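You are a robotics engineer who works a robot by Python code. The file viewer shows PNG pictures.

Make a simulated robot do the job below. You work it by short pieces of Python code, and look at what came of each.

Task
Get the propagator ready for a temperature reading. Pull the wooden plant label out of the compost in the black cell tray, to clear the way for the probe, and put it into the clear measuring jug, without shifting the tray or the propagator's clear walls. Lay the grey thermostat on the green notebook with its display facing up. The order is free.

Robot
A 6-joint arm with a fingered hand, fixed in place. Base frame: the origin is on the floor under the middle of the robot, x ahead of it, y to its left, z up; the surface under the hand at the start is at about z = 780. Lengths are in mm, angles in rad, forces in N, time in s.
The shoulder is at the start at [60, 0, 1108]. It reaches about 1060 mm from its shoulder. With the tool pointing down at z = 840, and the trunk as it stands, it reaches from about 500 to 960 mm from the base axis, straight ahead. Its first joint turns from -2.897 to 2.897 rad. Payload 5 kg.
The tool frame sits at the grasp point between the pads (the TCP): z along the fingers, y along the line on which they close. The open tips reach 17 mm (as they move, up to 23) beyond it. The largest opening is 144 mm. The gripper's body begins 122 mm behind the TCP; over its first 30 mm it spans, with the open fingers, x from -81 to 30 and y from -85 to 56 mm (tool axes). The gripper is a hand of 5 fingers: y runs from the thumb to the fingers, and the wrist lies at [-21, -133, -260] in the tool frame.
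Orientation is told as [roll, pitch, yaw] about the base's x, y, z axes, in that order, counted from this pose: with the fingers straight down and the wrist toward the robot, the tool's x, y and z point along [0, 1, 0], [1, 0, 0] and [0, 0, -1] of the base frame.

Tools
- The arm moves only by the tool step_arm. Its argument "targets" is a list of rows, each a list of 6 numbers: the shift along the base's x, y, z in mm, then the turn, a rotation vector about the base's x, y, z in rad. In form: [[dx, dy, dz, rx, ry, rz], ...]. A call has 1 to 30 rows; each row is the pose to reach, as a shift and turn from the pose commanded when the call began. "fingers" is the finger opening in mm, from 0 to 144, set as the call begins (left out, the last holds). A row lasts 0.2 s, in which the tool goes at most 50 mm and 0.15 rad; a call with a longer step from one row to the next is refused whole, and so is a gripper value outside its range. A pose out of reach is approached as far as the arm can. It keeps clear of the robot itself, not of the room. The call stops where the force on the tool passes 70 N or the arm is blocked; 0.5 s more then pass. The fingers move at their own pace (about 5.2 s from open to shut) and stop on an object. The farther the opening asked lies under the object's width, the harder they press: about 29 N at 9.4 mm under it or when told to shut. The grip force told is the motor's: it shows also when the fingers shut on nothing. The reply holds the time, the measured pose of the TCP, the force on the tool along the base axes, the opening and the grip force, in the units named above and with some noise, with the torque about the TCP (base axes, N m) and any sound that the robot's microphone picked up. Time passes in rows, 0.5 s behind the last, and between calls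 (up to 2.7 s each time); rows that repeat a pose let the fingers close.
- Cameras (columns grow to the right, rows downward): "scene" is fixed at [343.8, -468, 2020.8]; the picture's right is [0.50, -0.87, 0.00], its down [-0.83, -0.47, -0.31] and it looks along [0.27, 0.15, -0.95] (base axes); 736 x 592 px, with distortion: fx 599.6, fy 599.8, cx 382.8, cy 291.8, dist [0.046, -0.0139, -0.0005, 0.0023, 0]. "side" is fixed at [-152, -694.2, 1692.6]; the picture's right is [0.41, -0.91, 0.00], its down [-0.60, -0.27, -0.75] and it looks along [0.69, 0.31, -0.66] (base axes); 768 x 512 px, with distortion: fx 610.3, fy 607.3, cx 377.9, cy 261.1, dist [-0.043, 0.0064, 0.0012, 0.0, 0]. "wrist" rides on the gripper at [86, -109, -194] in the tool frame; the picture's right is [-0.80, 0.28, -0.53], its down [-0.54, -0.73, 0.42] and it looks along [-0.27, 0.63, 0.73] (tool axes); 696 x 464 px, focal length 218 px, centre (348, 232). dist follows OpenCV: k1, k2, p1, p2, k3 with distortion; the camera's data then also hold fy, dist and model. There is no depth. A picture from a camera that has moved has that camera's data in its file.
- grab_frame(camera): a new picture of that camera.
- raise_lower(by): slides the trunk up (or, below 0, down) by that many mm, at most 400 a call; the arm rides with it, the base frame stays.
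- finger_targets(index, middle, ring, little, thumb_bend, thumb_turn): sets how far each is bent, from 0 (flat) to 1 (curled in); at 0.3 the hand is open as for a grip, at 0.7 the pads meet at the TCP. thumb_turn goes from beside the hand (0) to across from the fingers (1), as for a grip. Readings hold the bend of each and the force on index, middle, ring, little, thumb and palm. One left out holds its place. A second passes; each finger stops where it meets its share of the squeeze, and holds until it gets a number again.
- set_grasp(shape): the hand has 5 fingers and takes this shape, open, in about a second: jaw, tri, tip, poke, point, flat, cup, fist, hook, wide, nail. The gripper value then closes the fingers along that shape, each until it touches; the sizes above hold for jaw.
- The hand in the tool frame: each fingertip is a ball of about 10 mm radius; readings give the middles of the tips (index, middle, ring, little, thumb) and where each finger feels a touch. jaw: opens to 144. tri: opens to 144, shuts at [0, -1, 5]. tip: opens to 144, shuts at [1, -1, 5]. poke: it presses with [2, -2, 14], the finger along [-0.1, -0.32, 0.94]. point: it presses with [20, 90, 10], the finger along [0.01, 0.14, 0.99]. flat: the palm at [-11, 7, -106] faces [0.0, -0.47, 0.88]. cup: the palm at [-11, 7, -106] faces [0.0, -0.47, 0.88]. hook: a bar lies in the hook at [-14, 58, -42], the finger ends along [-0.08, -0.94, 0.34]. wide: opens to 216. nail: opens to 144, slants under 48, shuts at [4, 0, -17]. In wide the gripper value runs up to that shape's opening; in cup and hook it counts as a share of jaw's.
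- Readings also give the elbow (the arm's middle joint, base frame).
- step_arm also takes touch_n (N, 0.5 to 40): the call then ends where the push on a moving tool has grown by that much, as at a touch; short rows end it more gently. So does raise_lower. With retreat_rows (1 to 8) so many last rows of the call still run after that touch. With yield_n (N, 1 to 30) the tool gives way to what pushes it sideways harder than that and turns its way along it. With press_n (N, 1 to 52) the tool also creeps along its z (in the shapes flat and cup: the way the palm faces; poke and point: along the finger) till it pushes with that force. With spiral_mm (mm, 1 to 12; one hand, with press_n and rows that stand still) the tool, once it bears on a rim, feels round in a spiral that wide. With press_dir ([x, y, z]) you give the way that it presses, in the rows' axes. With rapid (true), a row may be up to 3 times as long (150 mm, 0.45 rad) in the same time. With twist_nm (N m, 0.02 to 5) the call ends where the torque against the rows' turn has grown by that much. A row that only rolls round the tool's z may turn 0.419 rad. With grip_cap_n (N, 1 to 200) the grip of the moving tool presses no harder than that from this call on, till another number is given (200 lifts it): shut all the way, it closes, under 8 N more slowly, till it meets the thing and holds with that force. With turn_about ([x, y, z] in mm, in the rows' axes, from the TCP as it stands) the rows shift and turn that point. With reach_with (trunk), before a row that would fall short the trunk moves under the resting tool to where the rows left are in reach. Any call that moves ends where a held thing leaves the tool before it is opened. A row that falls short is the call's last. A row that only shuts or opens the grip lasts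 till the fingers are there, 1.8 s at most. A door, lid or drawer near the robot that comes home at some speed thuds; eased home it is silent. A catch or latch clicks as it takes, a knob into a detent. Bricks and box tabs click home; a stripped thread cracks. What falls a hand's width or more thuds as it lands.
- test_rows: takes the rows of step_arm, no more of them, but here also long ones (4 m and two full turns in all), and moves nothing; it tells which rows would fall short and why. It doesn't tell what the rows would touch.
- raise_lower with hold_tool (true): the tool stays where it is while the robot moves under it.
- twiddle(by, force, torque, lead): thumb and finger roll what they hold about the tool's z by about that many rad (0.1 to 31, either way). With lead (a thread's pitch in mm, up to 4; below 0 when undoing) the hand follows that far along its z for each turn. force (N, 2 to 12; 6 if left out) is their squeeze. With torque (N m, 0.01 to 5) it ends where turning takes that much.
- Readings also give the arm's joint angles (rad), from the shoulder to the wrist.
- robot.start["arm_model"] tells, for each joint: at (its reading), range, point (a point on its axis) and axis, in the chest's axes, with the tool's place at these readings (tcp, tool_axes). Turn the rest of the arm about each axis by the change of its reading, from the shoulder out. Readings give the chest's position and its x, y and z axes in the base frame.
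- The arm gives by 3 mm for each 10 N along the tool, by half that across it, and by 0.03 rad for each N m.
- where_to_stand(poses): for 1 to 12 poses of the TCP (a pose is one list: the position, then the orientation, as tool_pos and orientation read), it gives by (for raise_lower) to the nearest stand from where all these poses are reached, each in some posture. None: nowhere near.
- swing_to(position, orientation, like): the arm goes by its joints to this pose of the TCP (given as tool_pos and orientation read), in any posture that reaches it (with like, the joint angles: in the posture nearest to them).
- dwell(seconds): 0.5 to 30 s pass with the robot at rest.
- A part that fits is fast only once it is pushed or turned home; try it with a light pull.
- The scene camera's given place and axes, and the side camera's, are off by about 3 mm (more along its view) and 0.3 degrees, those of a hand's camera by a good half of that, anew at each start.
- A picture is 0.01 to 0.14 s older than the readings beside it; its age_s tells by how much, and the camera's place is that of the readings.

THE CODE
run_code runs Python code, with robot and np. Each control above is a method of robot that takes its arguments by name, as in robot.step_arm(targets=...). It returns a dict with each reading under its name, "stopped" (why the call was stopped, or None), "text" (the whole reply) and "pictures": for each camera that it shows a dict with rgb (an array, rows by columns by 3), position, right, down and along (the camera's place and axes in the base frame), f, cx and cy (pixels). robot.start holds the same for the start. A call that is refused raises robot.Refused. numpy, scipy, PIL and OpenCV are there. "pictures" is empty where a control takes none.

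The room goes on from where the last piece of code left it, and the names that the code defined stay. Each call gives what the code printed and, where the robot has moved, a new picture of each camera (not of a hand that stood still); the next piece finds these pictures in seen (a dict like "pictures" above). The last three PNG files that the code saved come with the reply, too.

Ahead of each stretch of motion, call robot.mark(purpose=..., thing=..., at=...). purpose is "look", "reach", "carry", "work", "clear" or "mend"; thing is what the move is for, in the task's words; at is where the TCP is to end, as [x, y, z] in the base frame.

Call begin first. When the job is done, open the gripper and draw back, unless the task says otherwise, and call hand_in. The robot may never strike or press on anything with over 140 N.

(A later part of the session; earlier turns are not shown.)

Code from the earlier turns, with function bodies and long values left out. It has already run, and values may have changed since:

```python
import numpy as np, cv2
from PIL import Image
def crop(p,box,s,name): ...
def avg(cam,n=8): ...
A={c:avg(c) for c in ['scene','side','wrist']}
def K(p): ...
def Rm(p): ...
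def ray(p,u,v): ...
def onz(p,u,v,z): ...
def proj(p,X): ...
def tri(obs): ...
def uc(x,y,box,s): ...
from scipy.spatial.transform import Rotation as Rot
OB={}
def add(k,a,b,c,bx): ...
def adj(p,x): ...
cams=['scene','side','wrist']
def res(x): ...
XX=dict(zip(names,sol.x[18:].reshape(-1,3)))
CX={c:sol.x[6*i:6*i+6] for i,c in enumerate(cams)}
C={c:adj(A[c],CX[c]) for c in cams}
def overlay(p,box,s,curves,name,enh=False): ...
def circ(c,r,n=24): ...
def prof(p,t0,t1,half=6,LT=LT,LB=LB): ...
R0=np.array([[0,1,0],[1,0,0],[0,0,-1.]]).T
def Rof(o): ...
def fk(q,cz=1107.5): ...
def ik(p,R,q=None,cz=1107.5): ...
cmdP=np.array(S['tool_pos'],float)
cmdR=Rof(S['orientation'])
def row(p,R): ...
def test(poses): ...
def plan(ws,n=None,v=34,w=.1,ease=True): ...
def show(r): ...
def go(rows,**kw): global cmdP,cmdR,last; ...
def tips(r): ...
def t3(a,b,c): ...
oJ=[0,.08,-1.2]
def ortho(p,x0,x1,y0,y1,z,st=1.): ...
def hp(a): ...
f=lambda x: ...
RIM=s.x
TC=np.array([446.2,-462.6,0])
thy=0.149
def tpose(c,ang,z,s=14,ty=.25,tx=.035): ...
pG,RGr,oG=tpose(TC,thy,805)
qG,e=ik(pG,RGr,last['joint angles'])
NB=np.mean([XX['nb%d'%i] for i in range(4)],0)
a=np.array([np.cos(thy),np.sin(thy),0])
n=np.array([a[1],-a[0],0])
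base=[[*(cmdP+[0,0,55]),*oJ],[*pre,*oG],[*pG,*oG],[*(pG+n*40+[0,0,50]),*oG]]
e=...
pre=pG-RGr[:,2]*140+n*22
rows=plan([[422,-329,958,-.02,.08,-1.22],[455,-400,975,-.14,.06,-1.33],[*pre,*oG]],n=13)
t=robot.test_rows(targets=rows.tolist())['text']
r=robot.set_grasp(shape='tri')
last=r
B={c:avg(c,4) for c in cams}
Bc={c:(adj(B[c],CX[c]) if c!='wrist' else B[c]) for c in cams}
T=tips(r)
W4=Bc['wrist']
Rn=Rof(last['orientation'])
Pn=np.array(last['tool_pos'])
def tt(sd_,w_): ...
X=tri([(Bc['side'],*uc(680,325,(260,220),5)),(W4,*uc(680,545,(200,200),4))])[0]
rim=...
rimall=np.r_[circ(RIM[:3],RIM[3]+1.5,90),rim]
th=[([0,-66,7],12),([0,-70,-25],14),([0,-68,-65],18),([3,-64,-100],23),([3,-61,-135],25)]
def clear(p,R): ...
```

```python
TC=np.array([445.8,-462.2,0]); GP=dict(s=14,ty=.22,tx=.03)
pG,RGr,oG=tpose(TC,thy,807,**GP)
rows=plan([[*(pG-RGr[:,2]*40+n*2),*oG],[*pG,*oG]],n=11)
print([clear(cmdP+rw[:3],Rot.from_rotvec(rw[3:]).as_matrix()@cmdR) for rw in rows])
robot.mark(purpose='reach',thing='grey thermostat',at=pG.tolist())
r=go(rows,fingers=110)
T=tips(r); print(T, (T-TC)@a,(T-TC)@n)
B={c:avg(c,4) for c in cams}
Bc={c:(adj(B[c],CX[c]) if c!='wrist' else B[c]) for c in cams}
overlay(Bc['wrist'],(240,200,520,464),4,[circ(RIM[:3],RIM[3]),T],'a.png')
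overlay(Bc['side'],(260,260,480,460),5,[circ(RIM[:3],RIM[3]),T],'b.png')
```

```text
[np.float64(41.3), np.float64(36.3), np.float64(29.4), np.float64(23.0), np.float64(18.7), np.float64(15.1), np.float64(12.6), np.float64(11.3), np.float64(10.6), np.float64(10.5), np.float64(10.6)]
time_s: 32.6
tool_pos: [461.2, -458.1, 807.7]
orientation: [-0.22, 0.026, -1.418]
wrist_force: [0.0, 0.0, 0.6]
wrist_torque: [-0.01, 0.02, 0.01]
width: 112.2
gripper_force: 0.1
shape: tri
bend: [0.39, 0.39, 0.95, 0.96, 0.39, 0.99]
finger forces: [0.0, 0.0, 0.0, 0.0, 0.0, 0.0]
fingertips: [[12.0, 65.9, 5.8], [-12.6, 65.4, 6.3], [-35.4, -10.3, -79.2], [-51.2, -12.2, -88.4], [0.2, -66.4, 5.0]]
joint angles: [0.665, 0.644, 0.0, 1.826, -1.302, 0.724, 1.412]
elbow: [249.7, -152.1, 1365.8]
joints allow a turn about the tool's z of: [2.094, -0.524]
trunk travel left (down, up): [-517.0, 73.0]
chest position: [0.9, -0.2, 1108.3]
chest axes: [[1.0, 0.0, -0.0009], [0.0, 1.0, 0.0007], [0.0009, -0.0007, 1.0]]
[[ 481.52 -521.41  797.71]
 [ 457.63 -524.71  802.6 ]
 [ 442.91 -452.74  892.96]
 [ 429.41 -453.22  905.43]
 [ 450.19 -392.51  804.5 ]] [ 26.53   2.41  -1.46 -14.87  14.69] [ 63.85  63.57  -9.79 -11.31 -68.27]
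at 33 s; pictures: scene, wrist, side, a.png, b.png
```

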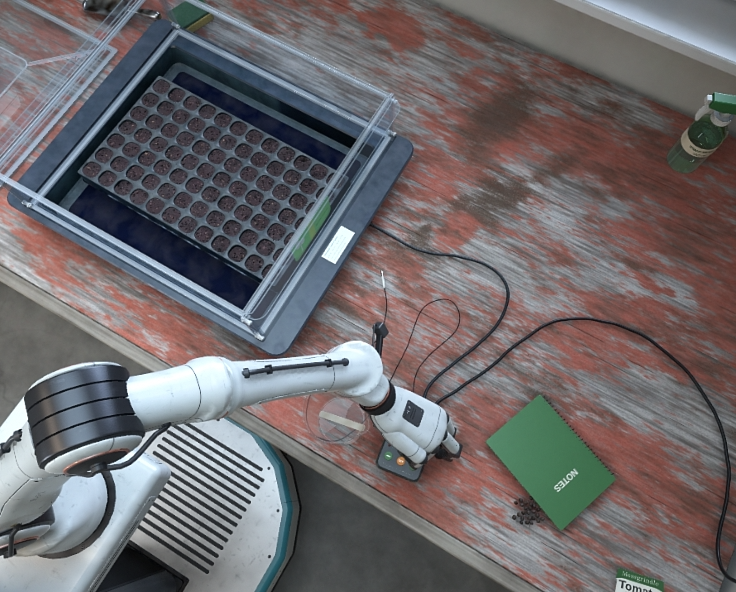

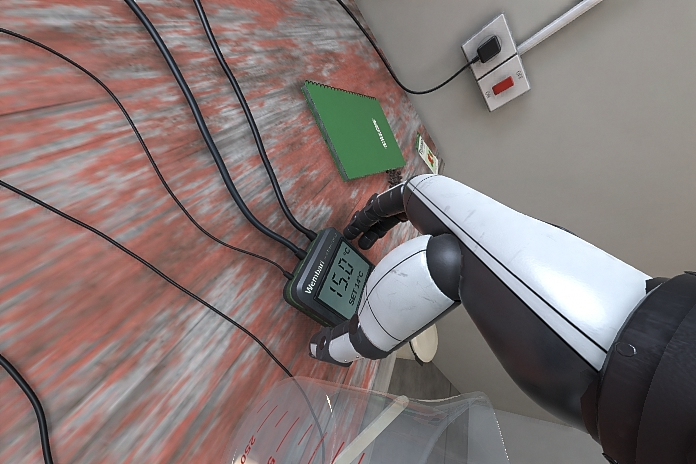

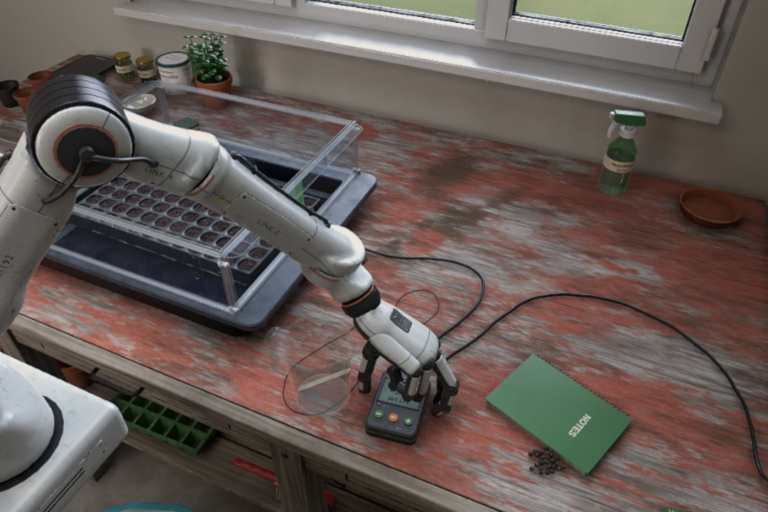

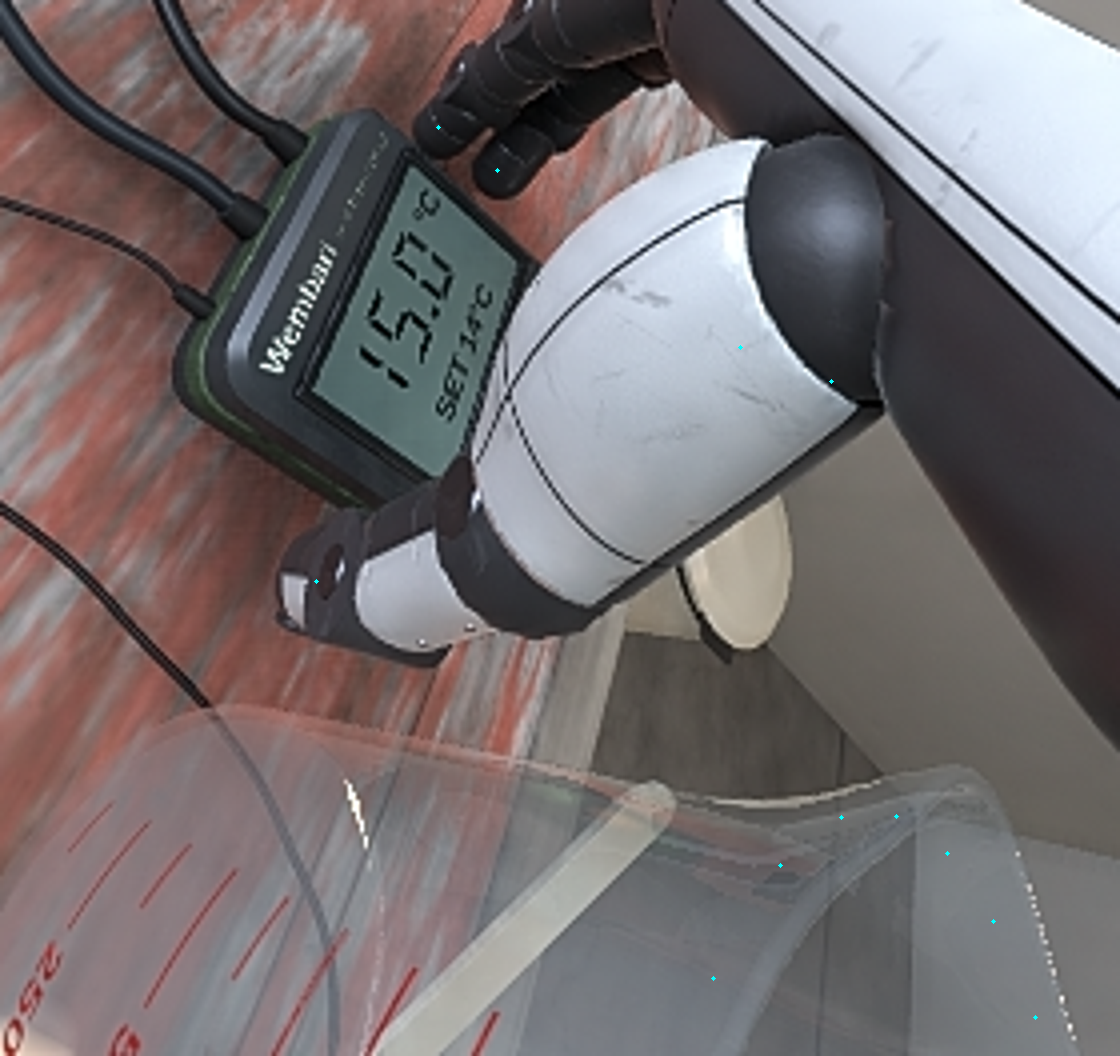

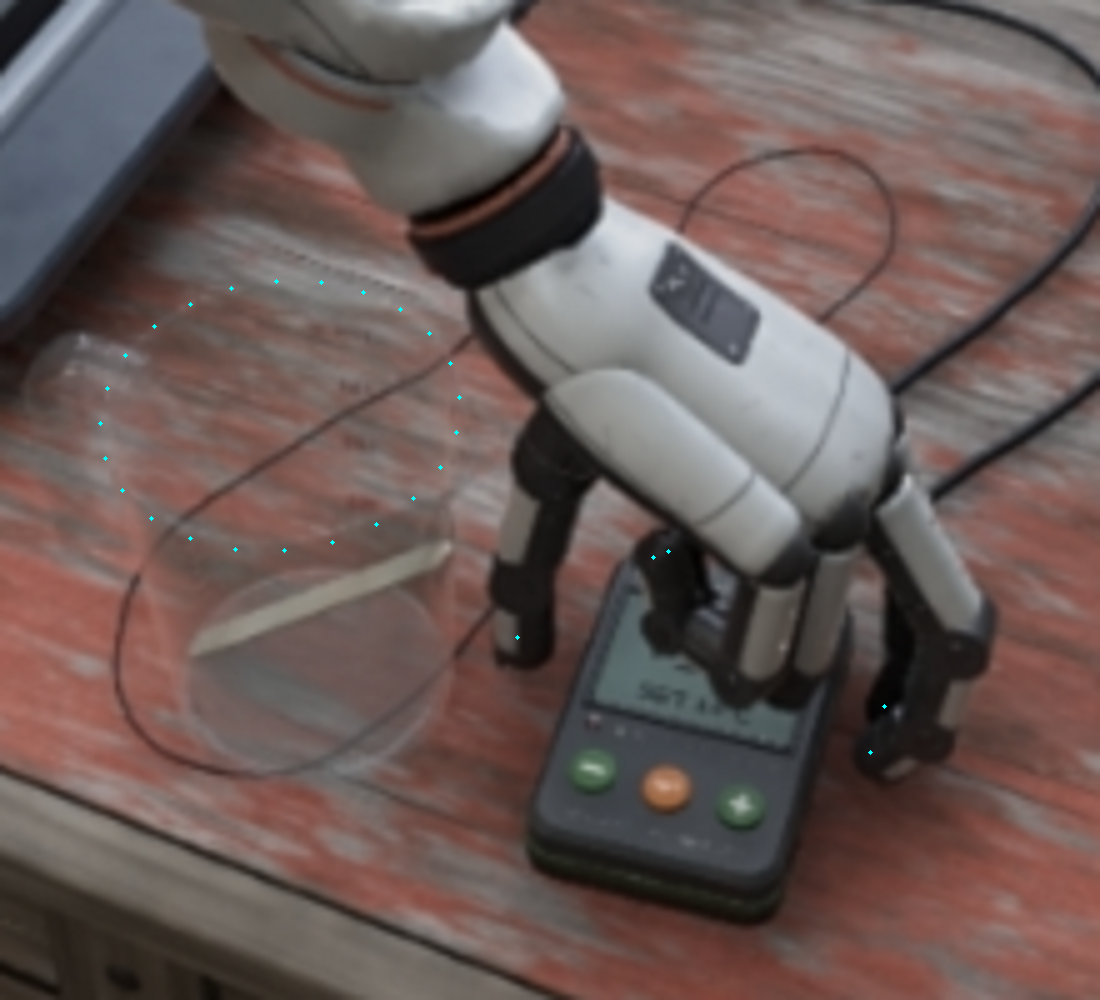

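```python
d=-4*a+2*n+np.array([0,0,-5.5])
robot.mark(purpose='reach',thing='grey thermostat',at=(cmdP+d).tolist())
r=go([np.r_[d*.6,0,0,0]]+[np.r_[d,0,0,0]]*6,fingers=74,grip_cap_n=25)
T=tips(r); print(T, (T-TC)@a,(T-TC)@n)
B={c:avg(c,4) for c in cams}
Bc={c:(adj(B[c],CX[c]) if c!='wrist' else B[c]) for c in cams}
overlay(Bc['wrist'],(260,200,420,380),6,[T],'a.png')
overlay(Bc['side'],(260,260,480,460),5,[T],'b.png')
W5=Bc['wrist']
# lead lengths
def ln(px): 
    X=np.array([onz(C['scene'],*q,782) for q in px]); return X,np.linalg.norm(np.diff(X,axis=0),axis=1).sum()
X,l=ln([(407,406),(413,392),(416,370),(433,349),(452,333),(459,315),(453,302),(440,298),(424,308),(413,330),(402,356),(385,393),(368,415),(362,423)]); print('probe lead to jug',l,X[-1])
X,l=ln([(419,411),(428,385),(455,361),(490,333),(507,300),(502,277),(480,261),(440,254),(415,250),(372,225)]); print('heater',l,X[-1])
X,l=ln([(431,416),(436,403),(465,385),(500,357),(535,330),(570,319),(610,323),(655,345),(700,390),(724,440),(728,490),(719,550),(722,575)]); print('mains',l,X.round(0))
```

```text
time_s: 34.5
tool_pos: [456.5, -461.0, 802.4]
orientation: [-0.223, 0.03, -1.42]
wrist_force: [0.6, 0.1, 0.1]
mean force: [0.94, 0.21, 0.42]
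wrist_torque: [0.02, -0.03, 0.02]
width: 83.1
gripper_force: 25.0
shape: tri
bend: [0.47, 0.48, 1.0, 1.0, 0.47, 0.99]
finger forces: [12.0, 12.4, 0.1, 0.0, 24.2, 0.0]
fingertips: [[12.1, 50.7, 6.1], [-13.2, 51.5, 4.9], [-35.2, -9.2, -91.6], [-52.6, -8.9, -98.1], [0.2, -53.8, 4.9]]
touch: [[11.9, 44.1, 5.4], [-11.9, 43.5, 6.4], -, -, [0.3, -45.1, 4.2]]
joint angles: [0.675, 0.651, 0.0, 1.831, -1.314, 0.712, 1.428]
elbow: [252.2, -152.5, 1366.4]
joints allow a turn about the tool's z of: [2.094, -0.524]
trunk travel left (down, up): [-517.0, 73.0]
chest position: [1.0, -0.3, 1108.3]
chest axes: [[1.0, 0.0, -0.001], [0.0, 1.0, 0.0008], [0.001, -0.0008, 1.0]]
[[ 474.41 -509.28  792.26]
 [ 450.43 -513.93  799.  ]
 [ 441.65 -456.9   899.75]
 [ 426.38 -459.83  909.92]
 [ 447.52 -407.82  799.19]] [ 21.3   -3.1   -3.32 -18.85   9.77] [ 50.8   51.85  -5.86  -5.22 -53.52]
probe lead to jug 613.0078761147668 [ 436.26 -365.14  782.  ]
heater 687.1053792529509 [ 827.1  -163.31  782.  ]
mains 1026.6403561852092 [[  518.  -480.   782.]
 [  546.  -477.   782.]
 [  608.  -511.   782.]
 [  697.  -548.   782.]
 [  786.  -586.   782.]
 [  845.  -640.   782.]
 [  878.  -717.   782.]
 [  880.  -816.   782.]
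 [  836.  -928.   782.]
 [  765. -1002.   782.]
 [  679. -1040.   782.]
 [  568. -1060.   782.]
 [  530. -1079.   782.]]
at 34 s; pictures: scene, wrist, side, a.png, b.png
```

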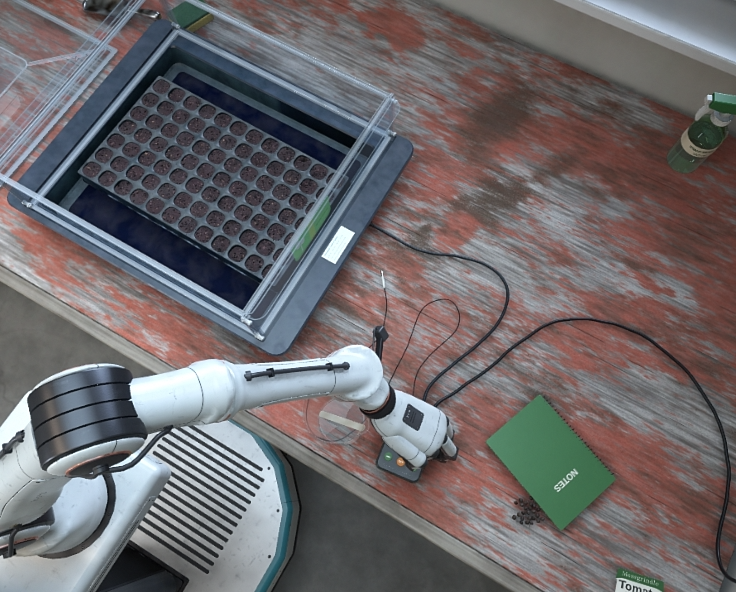

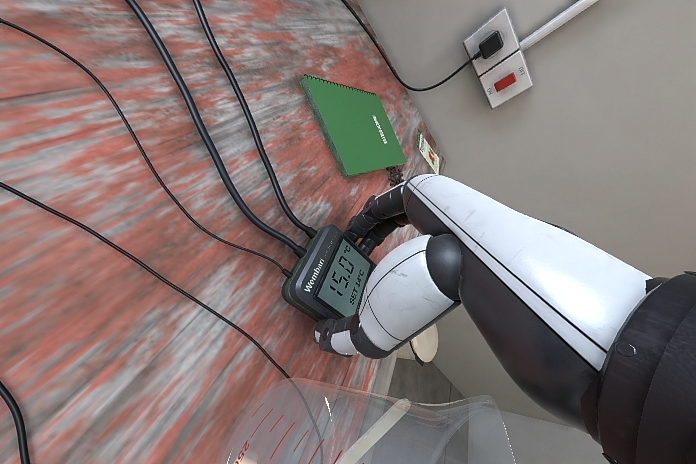

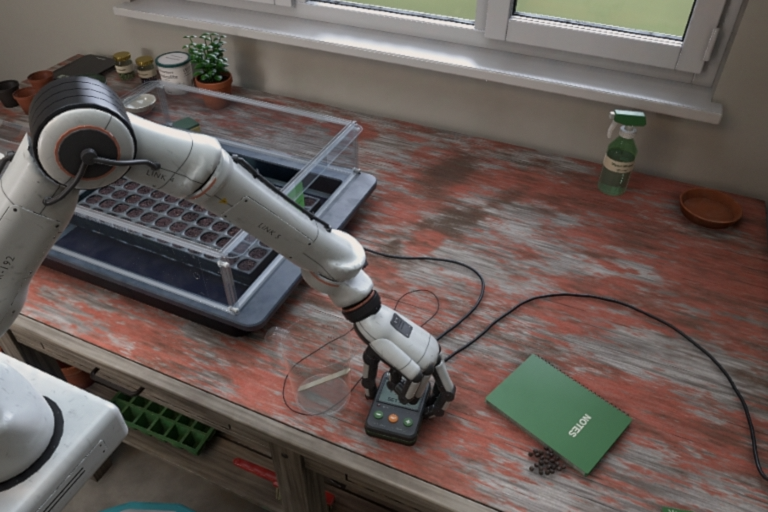

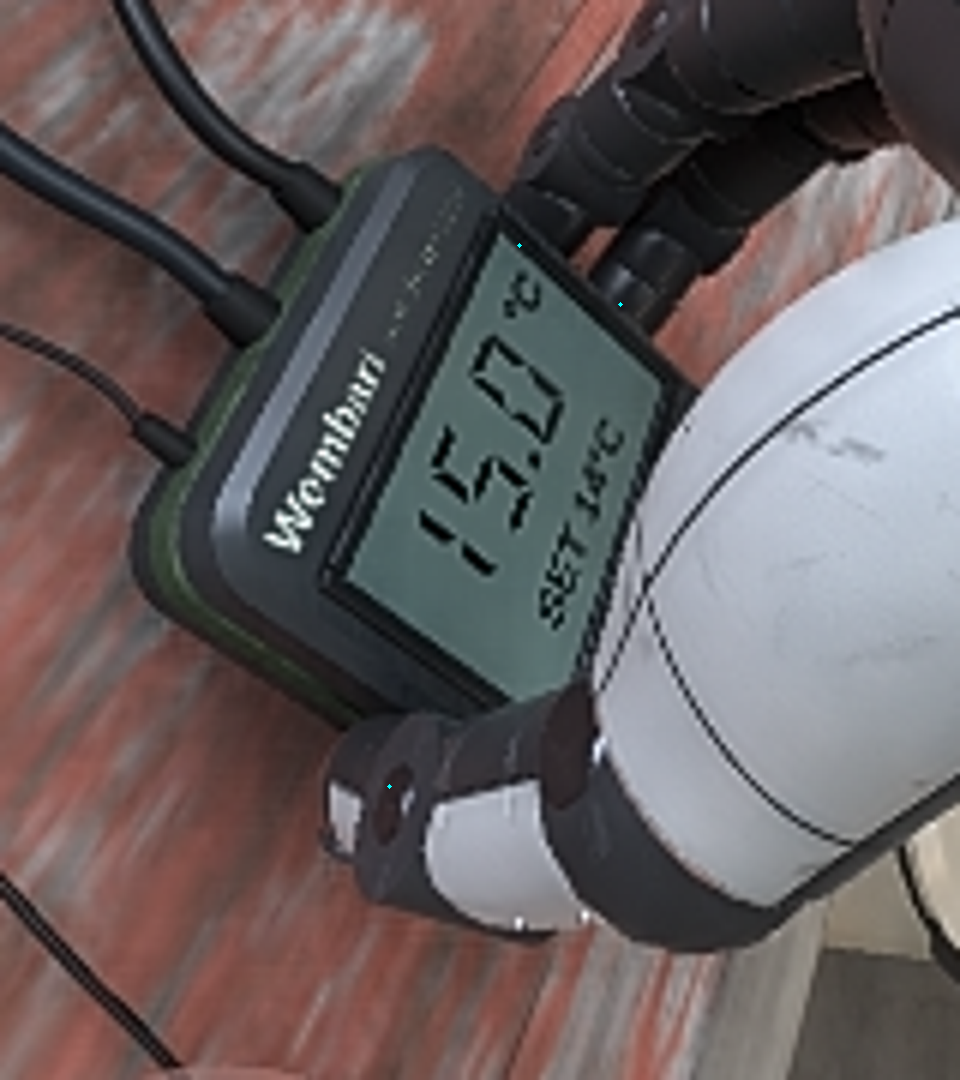

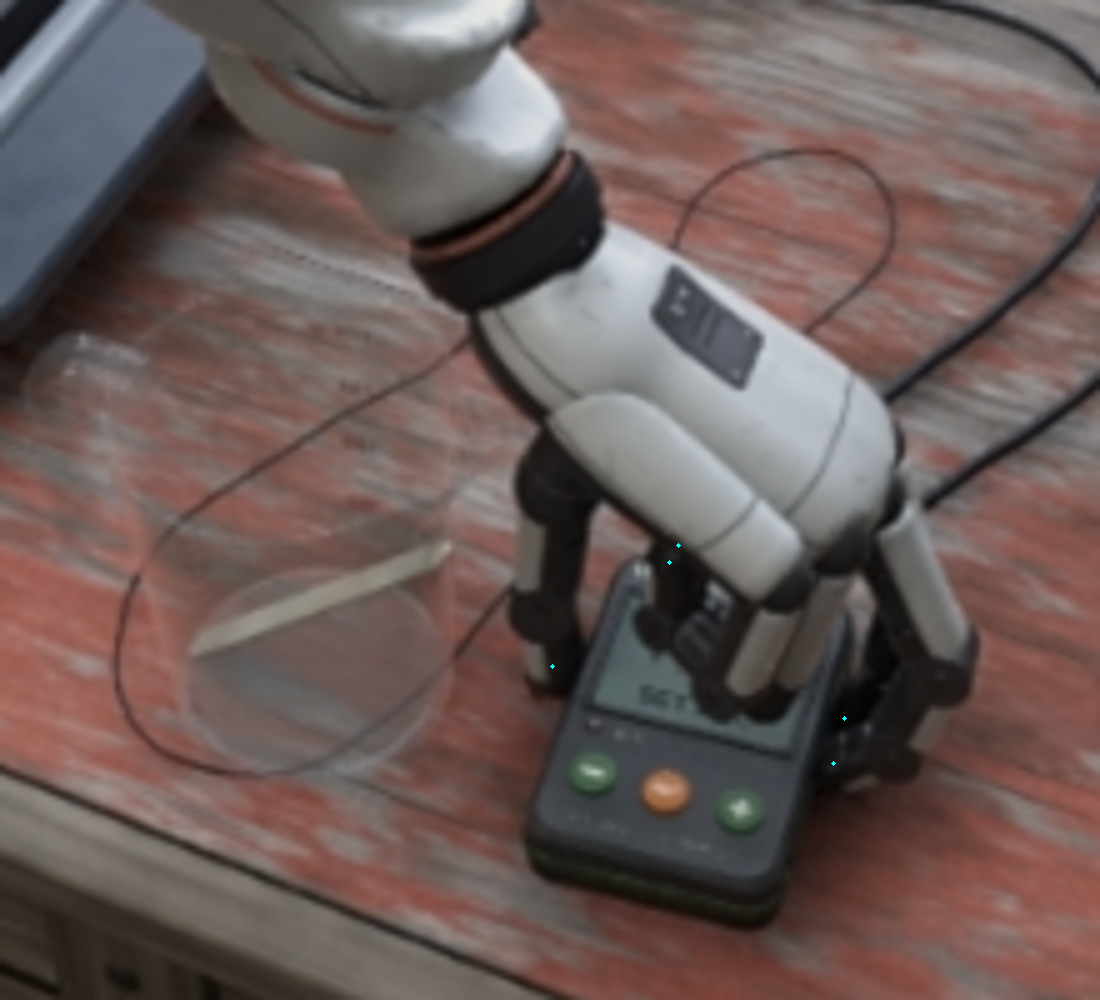

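```python
e=XX['nb0']+XX['nb1']-XX['nb2']-XX['nb3']; nby=np.arctan2(e[1],e[0]); print(nby)
an=np.array([np.cos(nby),np.sin(nby),0]); NBc=np.array([NB[0],NB[1],0])+6*an
P0,Rg0=cmdP.copy(),cmdR.copy(); zG=last['tool_pos'][2]
def carry(c,dang,dz):
    Rz=Rot.from_rotvec([0,0,dang]).as_matrix(); return [*(c+Rz@(P0-TC)+[0,0,dz]),*Rot.from_matrix(Rz@Rg0@R0.T).as_euler('xyz')]
D=NBc-TC; da=nby-thy
ws=[carry(TC+D*.015,0,16),carry(TC+D*.14,da*.08,40),carry(TC+D*.5,da*.48,50),carry(TC+D*.9,da*.92,42),carry(NBc,da,26)]
rows=plan(ws,n=20)
q=np.array(last['joint angles']);pv=np.zeros(6)
for rw in rows:
    p=cmdP+rw[:3];R=Rot.from_rotvec(rw[3:]).as_matrix()@cmdR
    q,e=ik(p,R,q); print(p.round(0),clear(p,R),(p+R@[86,-109,-194]).round(0),q,round(e,1),np.linalg.norm((rw-pv)[:3]).round(0),np.linalg.norm((rw-pv)[3:]).round(2));pv=rw
t=robot.test_rows(targets=rows.tolist())['text']; print(t); assert t.startswith('every row')
robot.mark(purpose='carry',thing='grey thermostat onto the green notebook',at=carry(NBc,da,10.5)[:3])
r=go(rows)
B={c:avg(c,4) for c in cams}
Bc={c:(adj(B[c],CX[c]) if c!='wrist' else B[c]) for c in cams}
overlay(Bc['wrist'],(260,200,420,380),6,[],'a.png')
overlay(Bc['side'],(440,290,660,490),5,[[XX['nb%d'%i] for i in range(4)]],'b.png')
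```

```text
1.1980719321911846
[ 456. -463.  805.] 10.9 [ 566. -342.  979.] [ 0.68  0.65  0.    1.82 -1.3   0.72  1.41] 0.0 4.0 0.0
[ 457. -465.  814.] 11.8 [ 567. -344.  988.] [ 0.68  0.64  0.    1.82 -1.28  0.72  1.38] 0.0 9.0 0.0
[ 460. -472.  825.] 17.1 [ 569. -349.  999.] [ 0.69  0.63  0.    1.8  -1.25  0.73  1.32] 0.0 13.0 0.01
[ 468. -488.  838.] 32.0 [ 570. -361. 1012.] [ 0.71  0.63  0.    1.76 -1.22  0.71  1.23] 0.0 22.0 0.05
[ 476. -506.  843.] 48.1 [ 571. -373. 1017.] [ 0.73  0.64  0.    1.71 -1.18  0.67  1.14] 0.0 20.0 0.06
[ 483. -522.  846.] 63.2 [ 569. -382. 1020.] [ 0.75  0.66  0.    1.68 -1.15  0.62  1.06] 0.0 18.0 0.07
[ 490. -537.  848.] 78.0 [ 566. -392. 1022.] [ 0.78  0.67  0.    1.64 -1.1   0.56  0.96] 0.0 17.0 0.07
[ 497. -551.  850.] 92.7 [ 561. -401. 1024.] [ 0.8   0.69  0.    1.6  -1.03  0.51  0.84] 0.0 16.0 0.08
[ 504. -566.  851.] 107.4 [ 556. -411. 1025.] [ 0.82  0.71  0.    1.56 -0.94  0.46  0.69] 0.0 16.0 0.08
[ 510. -581.  851.] 122.9 [ 551. -422. 1025.] [ 0.85  0.74  0.    1.51 -0.81  0.41  0.51] 0.0 16.0 0.08
[ 517. -596.  851.] 138.9 [ 546. -435. 1025.] [ 0.87  0.77  0.    1.45 -0.65  0.38  0.29] 0.0 17.0 0.07
[ 524. -610.  851.] 154.7 [ 540. -448. 1025.] [ 0.89  0.81  0.    1.39 -0.47  0.37  0.05] 0.0 16.0 0.07
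[ 530. -625.  850.] 170.6 [ 535. -462. 1024.] [ 0.91  0.85  0.    1.32 -0.28  0.38 -0.22] 0.0 16.0 0.07
[ 537. -640.  849.] 187.2 [ 529. -477. 1023.] [ 0.93  0.89  0.    1.25 -0.11  0.41 -0.47] 0.0 16.0 0.07
[ 543. -655.  847.] 204.7 [ 524. -493. 1021.] [ 0.95  0.95  0.    1.15  0.02  0.46 -0.69] 0.0 17.0 0.07
[ 550. -671.  845.] 223.1 [ 520. -511. 1019.] [ 0.97  1.01  0.    1.04  0.11  0.53 -0.87] 0.0 18.0 0.07
[ 556. -686.  842.] 239.1 [ 517. -527. 1016.] [ 0.98  1.08  0.    0.92  0.14  0.61 -0.98] 0.0 16.0 0.06
[ 561. -697.  835.] 251.0 [ 516. -540. 1009.] [ 0.99  1.15  0.    0.82  0.15  0.67 -1.06] 0.0 14.0 0.04
[ 564. -704.  830.] 258.6 [ 515. -548. 1003.] [ 1.    1.2   0.    0.73  0.15  0.71 -1.1 ] 0.0 10.0 0.02
[ 566. -707.  828.] 261.5 [ 515. -552. 1001.] [ 1.    1.22  0.    0.7   0.15  0.73 -1.11] 0.0 4.0 0.01
every row is in reach
fingertips at the last pose, as now bent (base frame): [[617.0, -715.0, 818.0], [608.0, -738.0, 825.0], [555.0, -718.0, 925.0], [550.0, -732.0, 935.0], [515.0, -688.0, 826.0]]
time_s: 39.0
tool_pos: [565.9, -706.3, 827.4]
orientation: [-0.224, 0.031, -0.368]
wrist_force: [-1.1, -0.1, -3.2]
wrist_torque: [-0.03, 0.02, -0.02]
width: 83.0
gripper_force: 24.9
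shape: tri
bend: [0.47, 0.48, 1.0, 1.0, 0.47, 1.0]
finger forces: [11.8, 12.5, 0.0, 0.0, 24.3, 0.1]
fingertips: [[12.1, 50.7, 6.1], [-13.2, 51.5, 4.9], [-35.8, -6.9, -92.5], [-51.6, -7.7, -100.0], [0.2, -53.8, 4.9]]
touch: [[12.6, 44.3, 5.7], [-12.3, 43.6, 5.9], -, -, [-0.5, -45.9, 4.7]]
joint angles: [1.0, 1.203, 0.0, 0.724, 0.162, 0.719, -1.119]
elbow: [248.1, -288.3, 1200.3]
joints allow a turn about the tool's z of: [0.175, -0.175]
trunk travel left (down, up): [-517.0, 73.0]
chest position: [1.2, -2.3, 1107.9]
chest axes: [[1.0, 0.0, -0.0011], [0.0, 1.0, 0.0018], [0.0011, -0.0018, 1.0]]
at 39 s; pictures: scene, wrist, side, a.png, b.png
```

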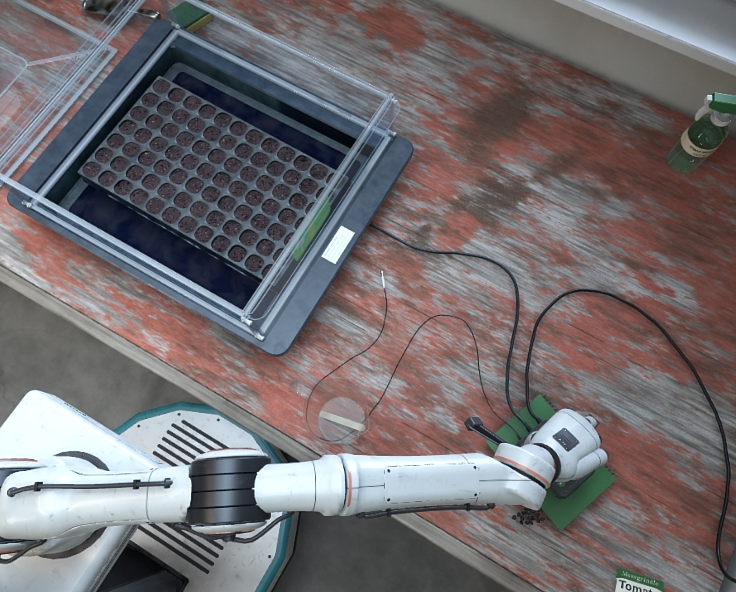

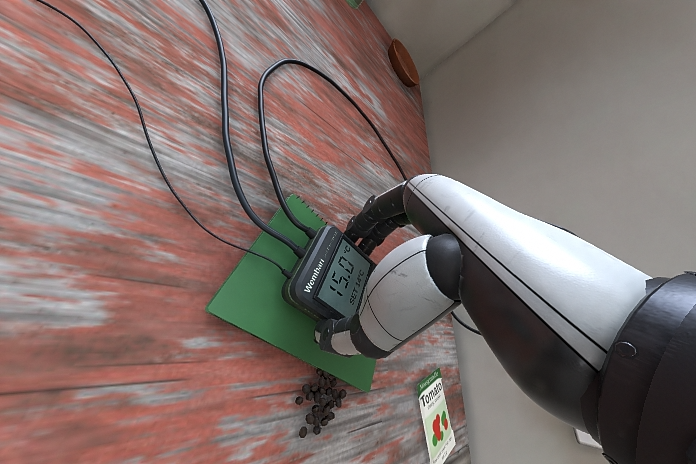

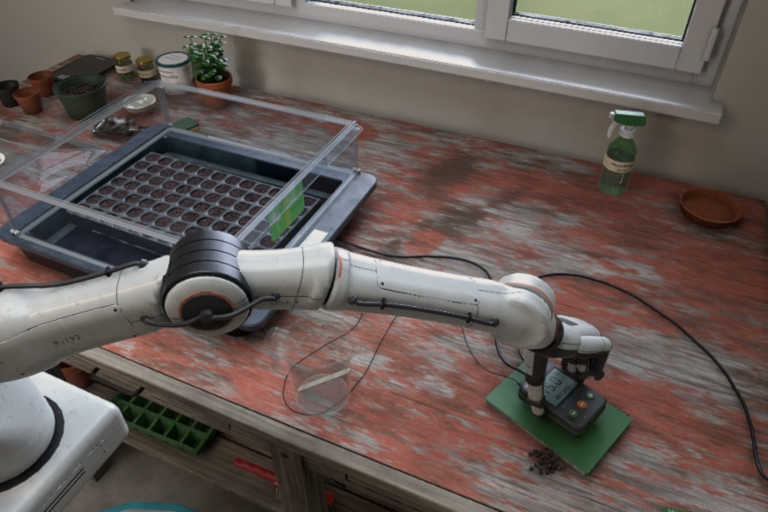

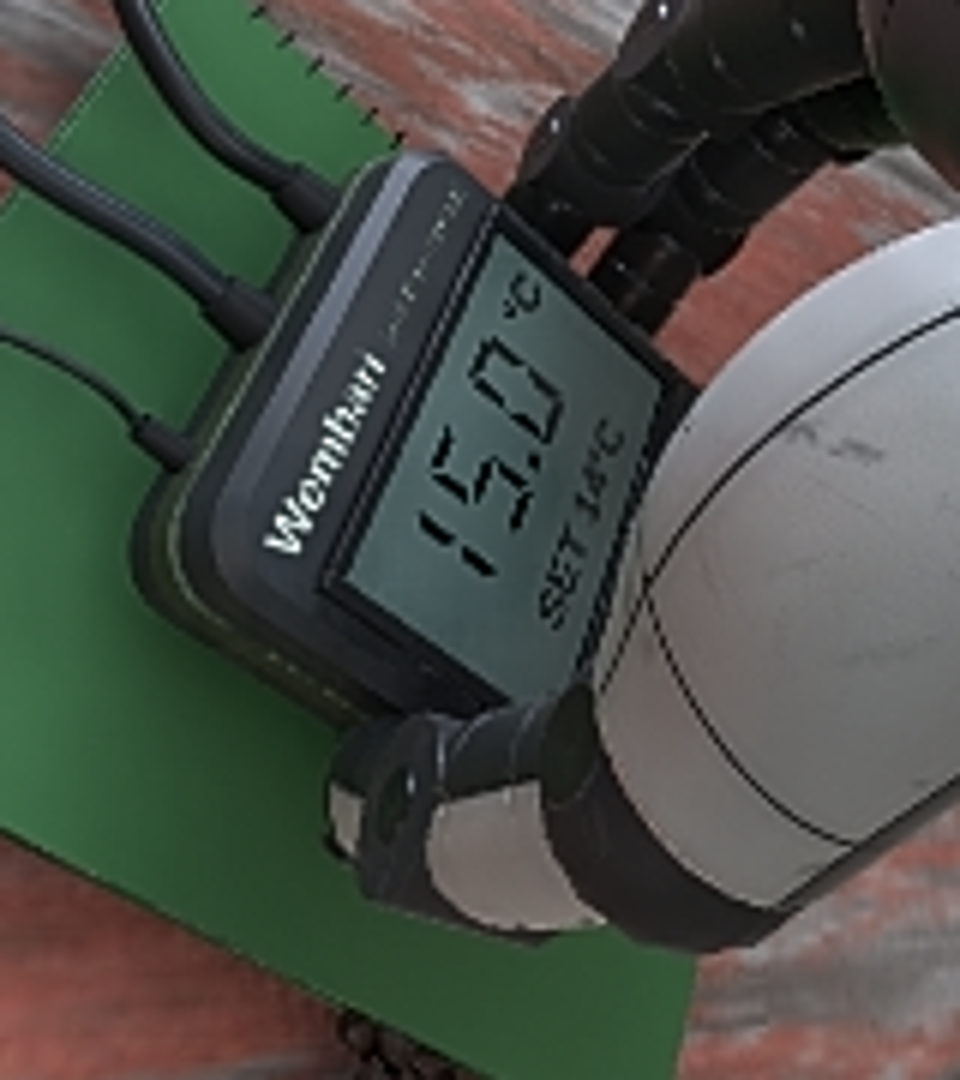

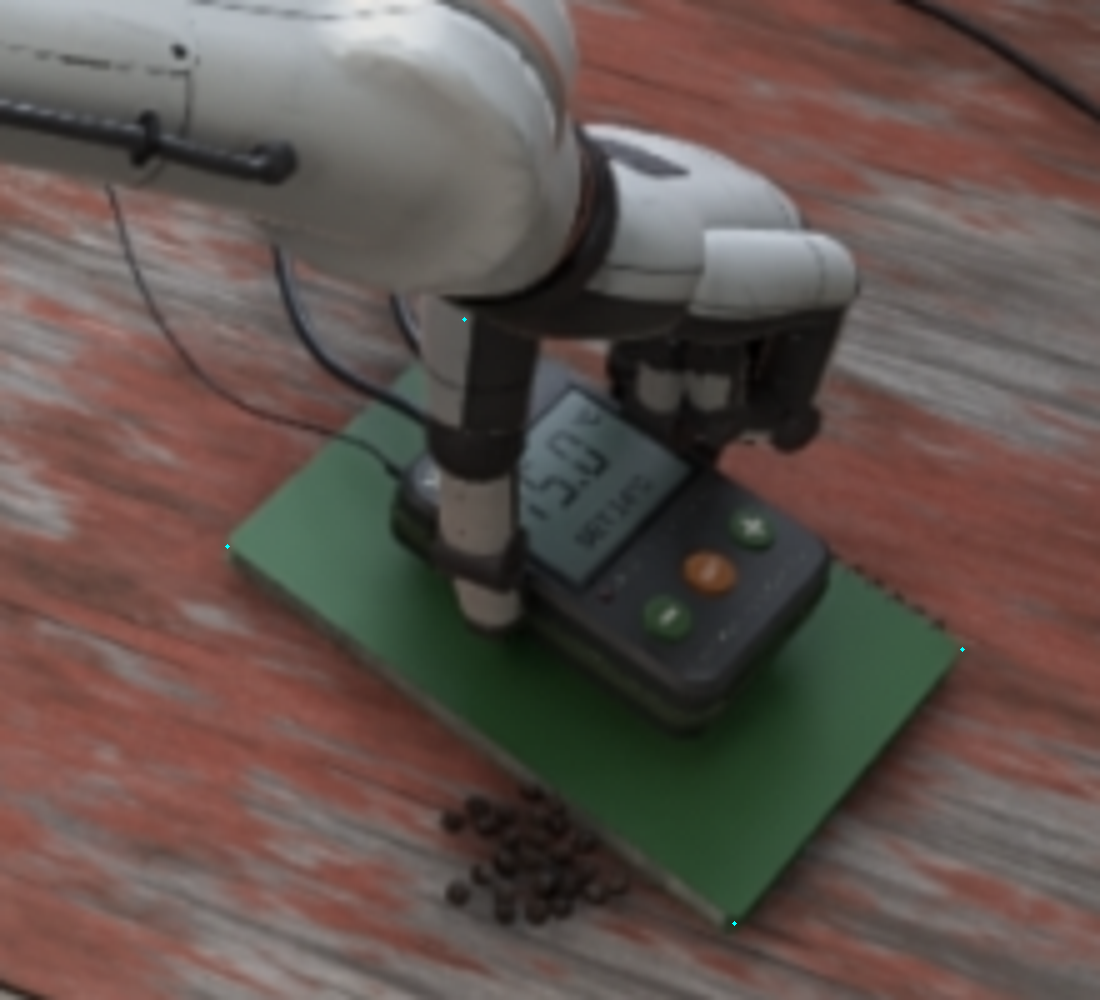

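```python
r=go([[0,0,-s,0,0,0] for s in (4,8,11,13,15,16.5,18,19.5,21)],touch_n=3)
```

```text
time_s: 40.8
tool_pos: [565.3, -706.7, 815.7]
orientation: [-0.222, 0.029, -0.37]
wrist_force: [0.5, 0.2, -1.3]
wrist_torque: [-0.01, -0.01, -0.02]
width: 83.0
gripper_force: 24.3
shape: tri
bend: [0.47, 0.48, 1.0, 1.0, 0.47, 1.0]
finger forces: [12.1, 12.7, 0.1, 0.0, 24.3, 0.1]
fingertips: [[12.1, 50.7, 6.1], [-13.6, 51.7, 6.3], [-35.8, -6.9, -92.5], [-51.6, -7.7, -100.0], [0.2, -53.8, 4.9]]
touch: [[12.0, 43.6, 5.8], [-12.6, 44.0, 5.5], -, -, [0.3, -46.0, 3.9]]
joint angles: [1.0, 1.223, 0.0, 0.719, 0.176, 0.703, -1.124]
elbow: [246.2, -289.4, 1194.1]
joints allow a turn about the tool's z of: [0.175, -0.175]
trunk travel left (down, up): [-517.0, 73.0]
chest position: [1.2, -2.2, 1107.9]
chest axes: [[1.0, 0.0, -0.001], [0.0, 1.0, 0.0017], [0.001, -0.0017, 1.0]]
stopped in row 6: the force on the tool changed by as much as was asked; the commanded pose now lies on the row's line, as far along as the tool got
at 41 s; pictures: scene, wrist, side
```

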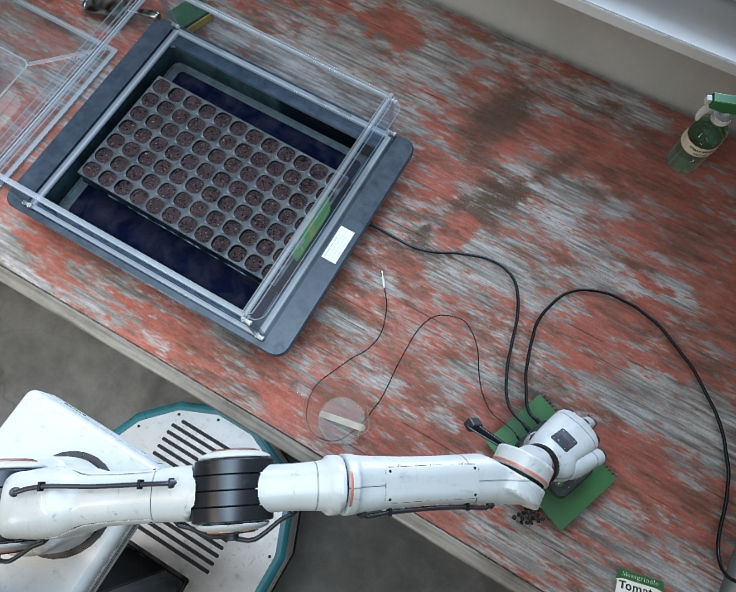

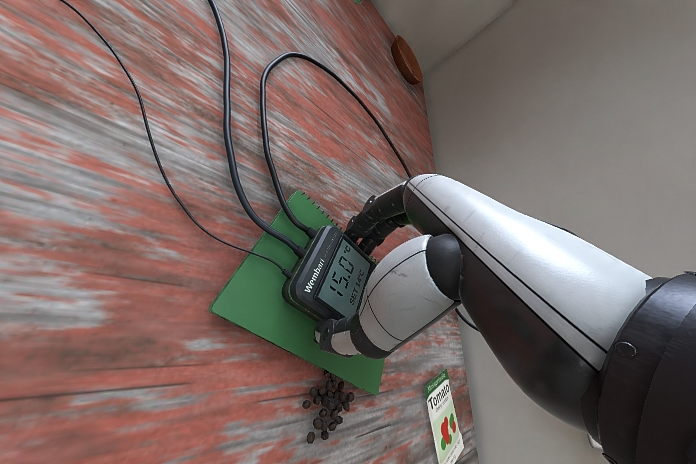

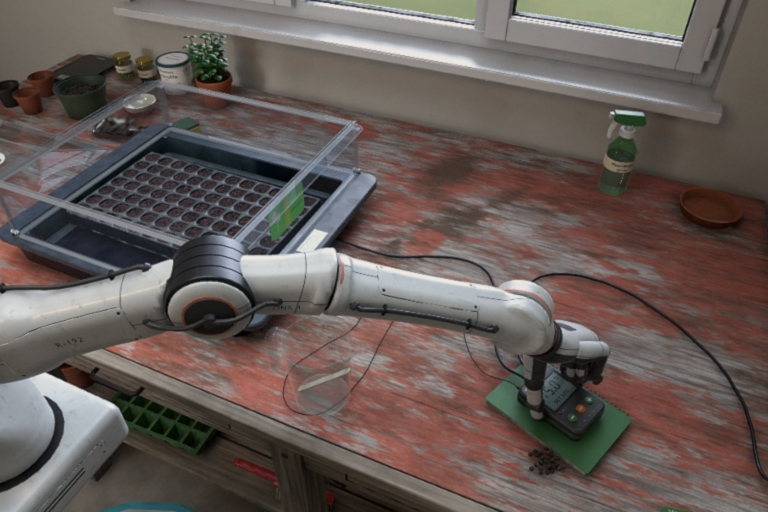

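```python
o=list(last['orientation']); up=-cmdR[:,2]
fin=np.array([545,-585,1000.])
robot.mark(purpose='clear',thing='grey thermostat',at=fin.tolist())
r=go(np.zeros((1,6)),fingers=108)
rows=plan([[*(cmdP+up*50),*o],[*fin,-.15,.02,-.5]],n=11)
t=robot.test_rows(targets=rows.tolist())['text']; print(t); assert t.startswith('every row') and r['width']>100
r=go(rows,fingers=135)
B={c:avg(c,8) for c in cams}
Bc={c:(adj(B[c],CX[c]) if c!='wrist' else B[c]) for c in cams}
overlay(Bc['side'],(250,260,660,490),3,[circ(RIM[:3],RIM[3]),[XX['nb%d'%i] for i in range(4)]],'a.png')
g=A['scene']['f32'].mean()/B['scene']['f32'].mean()
Image.fromarray(np.clip(np.abs(A['scene']['f32']-B['scene']['f32'])*4,0,255).astype(np.uint8)).resize((1104,888)).save('b.png')
crop(B['wrist'],(200,220,400,400),5,'c.png')
```

```text
time_s: 42.3
tool_pos: [565.1, -706.7, 816.1]
orientation: [-0.223, 0.03, -0.369]
wrist_force: [-0.5, -0.2, 0.6]
mean force: [0.33, 0.08, -0.17]
wrist_torque: [-0.01, 0.0, 0.01]
width: 110.2
gripper_force: 0.2
shape: tri
bend: [0.4, 0.4, 0.97, 0.98, 0.39, 0.99]
finger forces: [0.0, 0.0, 0.0, 0.1, 0.0, 0.0]
fingertips: [[11.3, 64.2, 5.4], [-11.7, 63.6, 5.9], [-34.9, -10.3, -82.9], [-52.7, -11.6, -92.2], [-0.6, -66.4, 5.0]]
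joint angles: [1.0, 1.223, 0.0, 0.719, 0.176, 0.705, -1.124]
elbow: [246.2, -289.4, 1194.1]
joints allow a turn about the tool's z of: [0.175, -0.175]
trunk travel left (down, up): [-517.0, 73.0]
chest position: [1.1, -2.2, 1107.9]
chest axes: [[1.0, 0.0, -0.001], [0.0, 1.0, 0.0017], [0.001, -0.0017, 1.0]]
every row is in reach
fingertips at the last pose, as now bent (base frame): [[607.0, -606.0, 991.0], [595.0, -627.0, 994.0], [527.0, -601.0, 1087.0], [519.0, -614.0, 1099.0], [487.0, -554.0, 996.0]]
time_s: 45.0
tool_pos: [544.6, -585.7, 999.9]
orientation: [-0.149, 0.018, -0.501]
wrist_force: [-1.1, 0.9, 0.8]
wrist_torque: [0.04, 0.01, 0.01]
width: 135.4
gripper_force: 0.1
shape: tri
bend: [0.33, 0.32, 0.95, 0.96, 0.32, 0.98]
finger forces: [0.0, 0.0, 0.0, 0.1, 0.0, 0.1]
fingertips: [[12.8, 78.1, 6.2], [-12.1, 75.6, 6.3], [-35.4, -9.7, -78.9], [-51.0, -11.5, -88.3], [-0.4, -78.0, 4.5]]
joint angles: [0.927, 0.613, 0.0, 1.325, 0.068, 0.681, -0.813]
elbow: [202.1, -190.6, 1375.0]
joints allow a turn about the tool's z of: [0.175, -0.873]
trunk travel left (down, up): [-517.0, 73.0]
chest position: [1.3, -1.7, 1106.5]
chest axes: [[1.0, 0.0, -0.0008], [0.0, 1.0, 0.0012], [0.0008, -0.0012, 1.0]]
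at 45 s; pictures: scene, wrist, side, a.png, b.png, c.png
```

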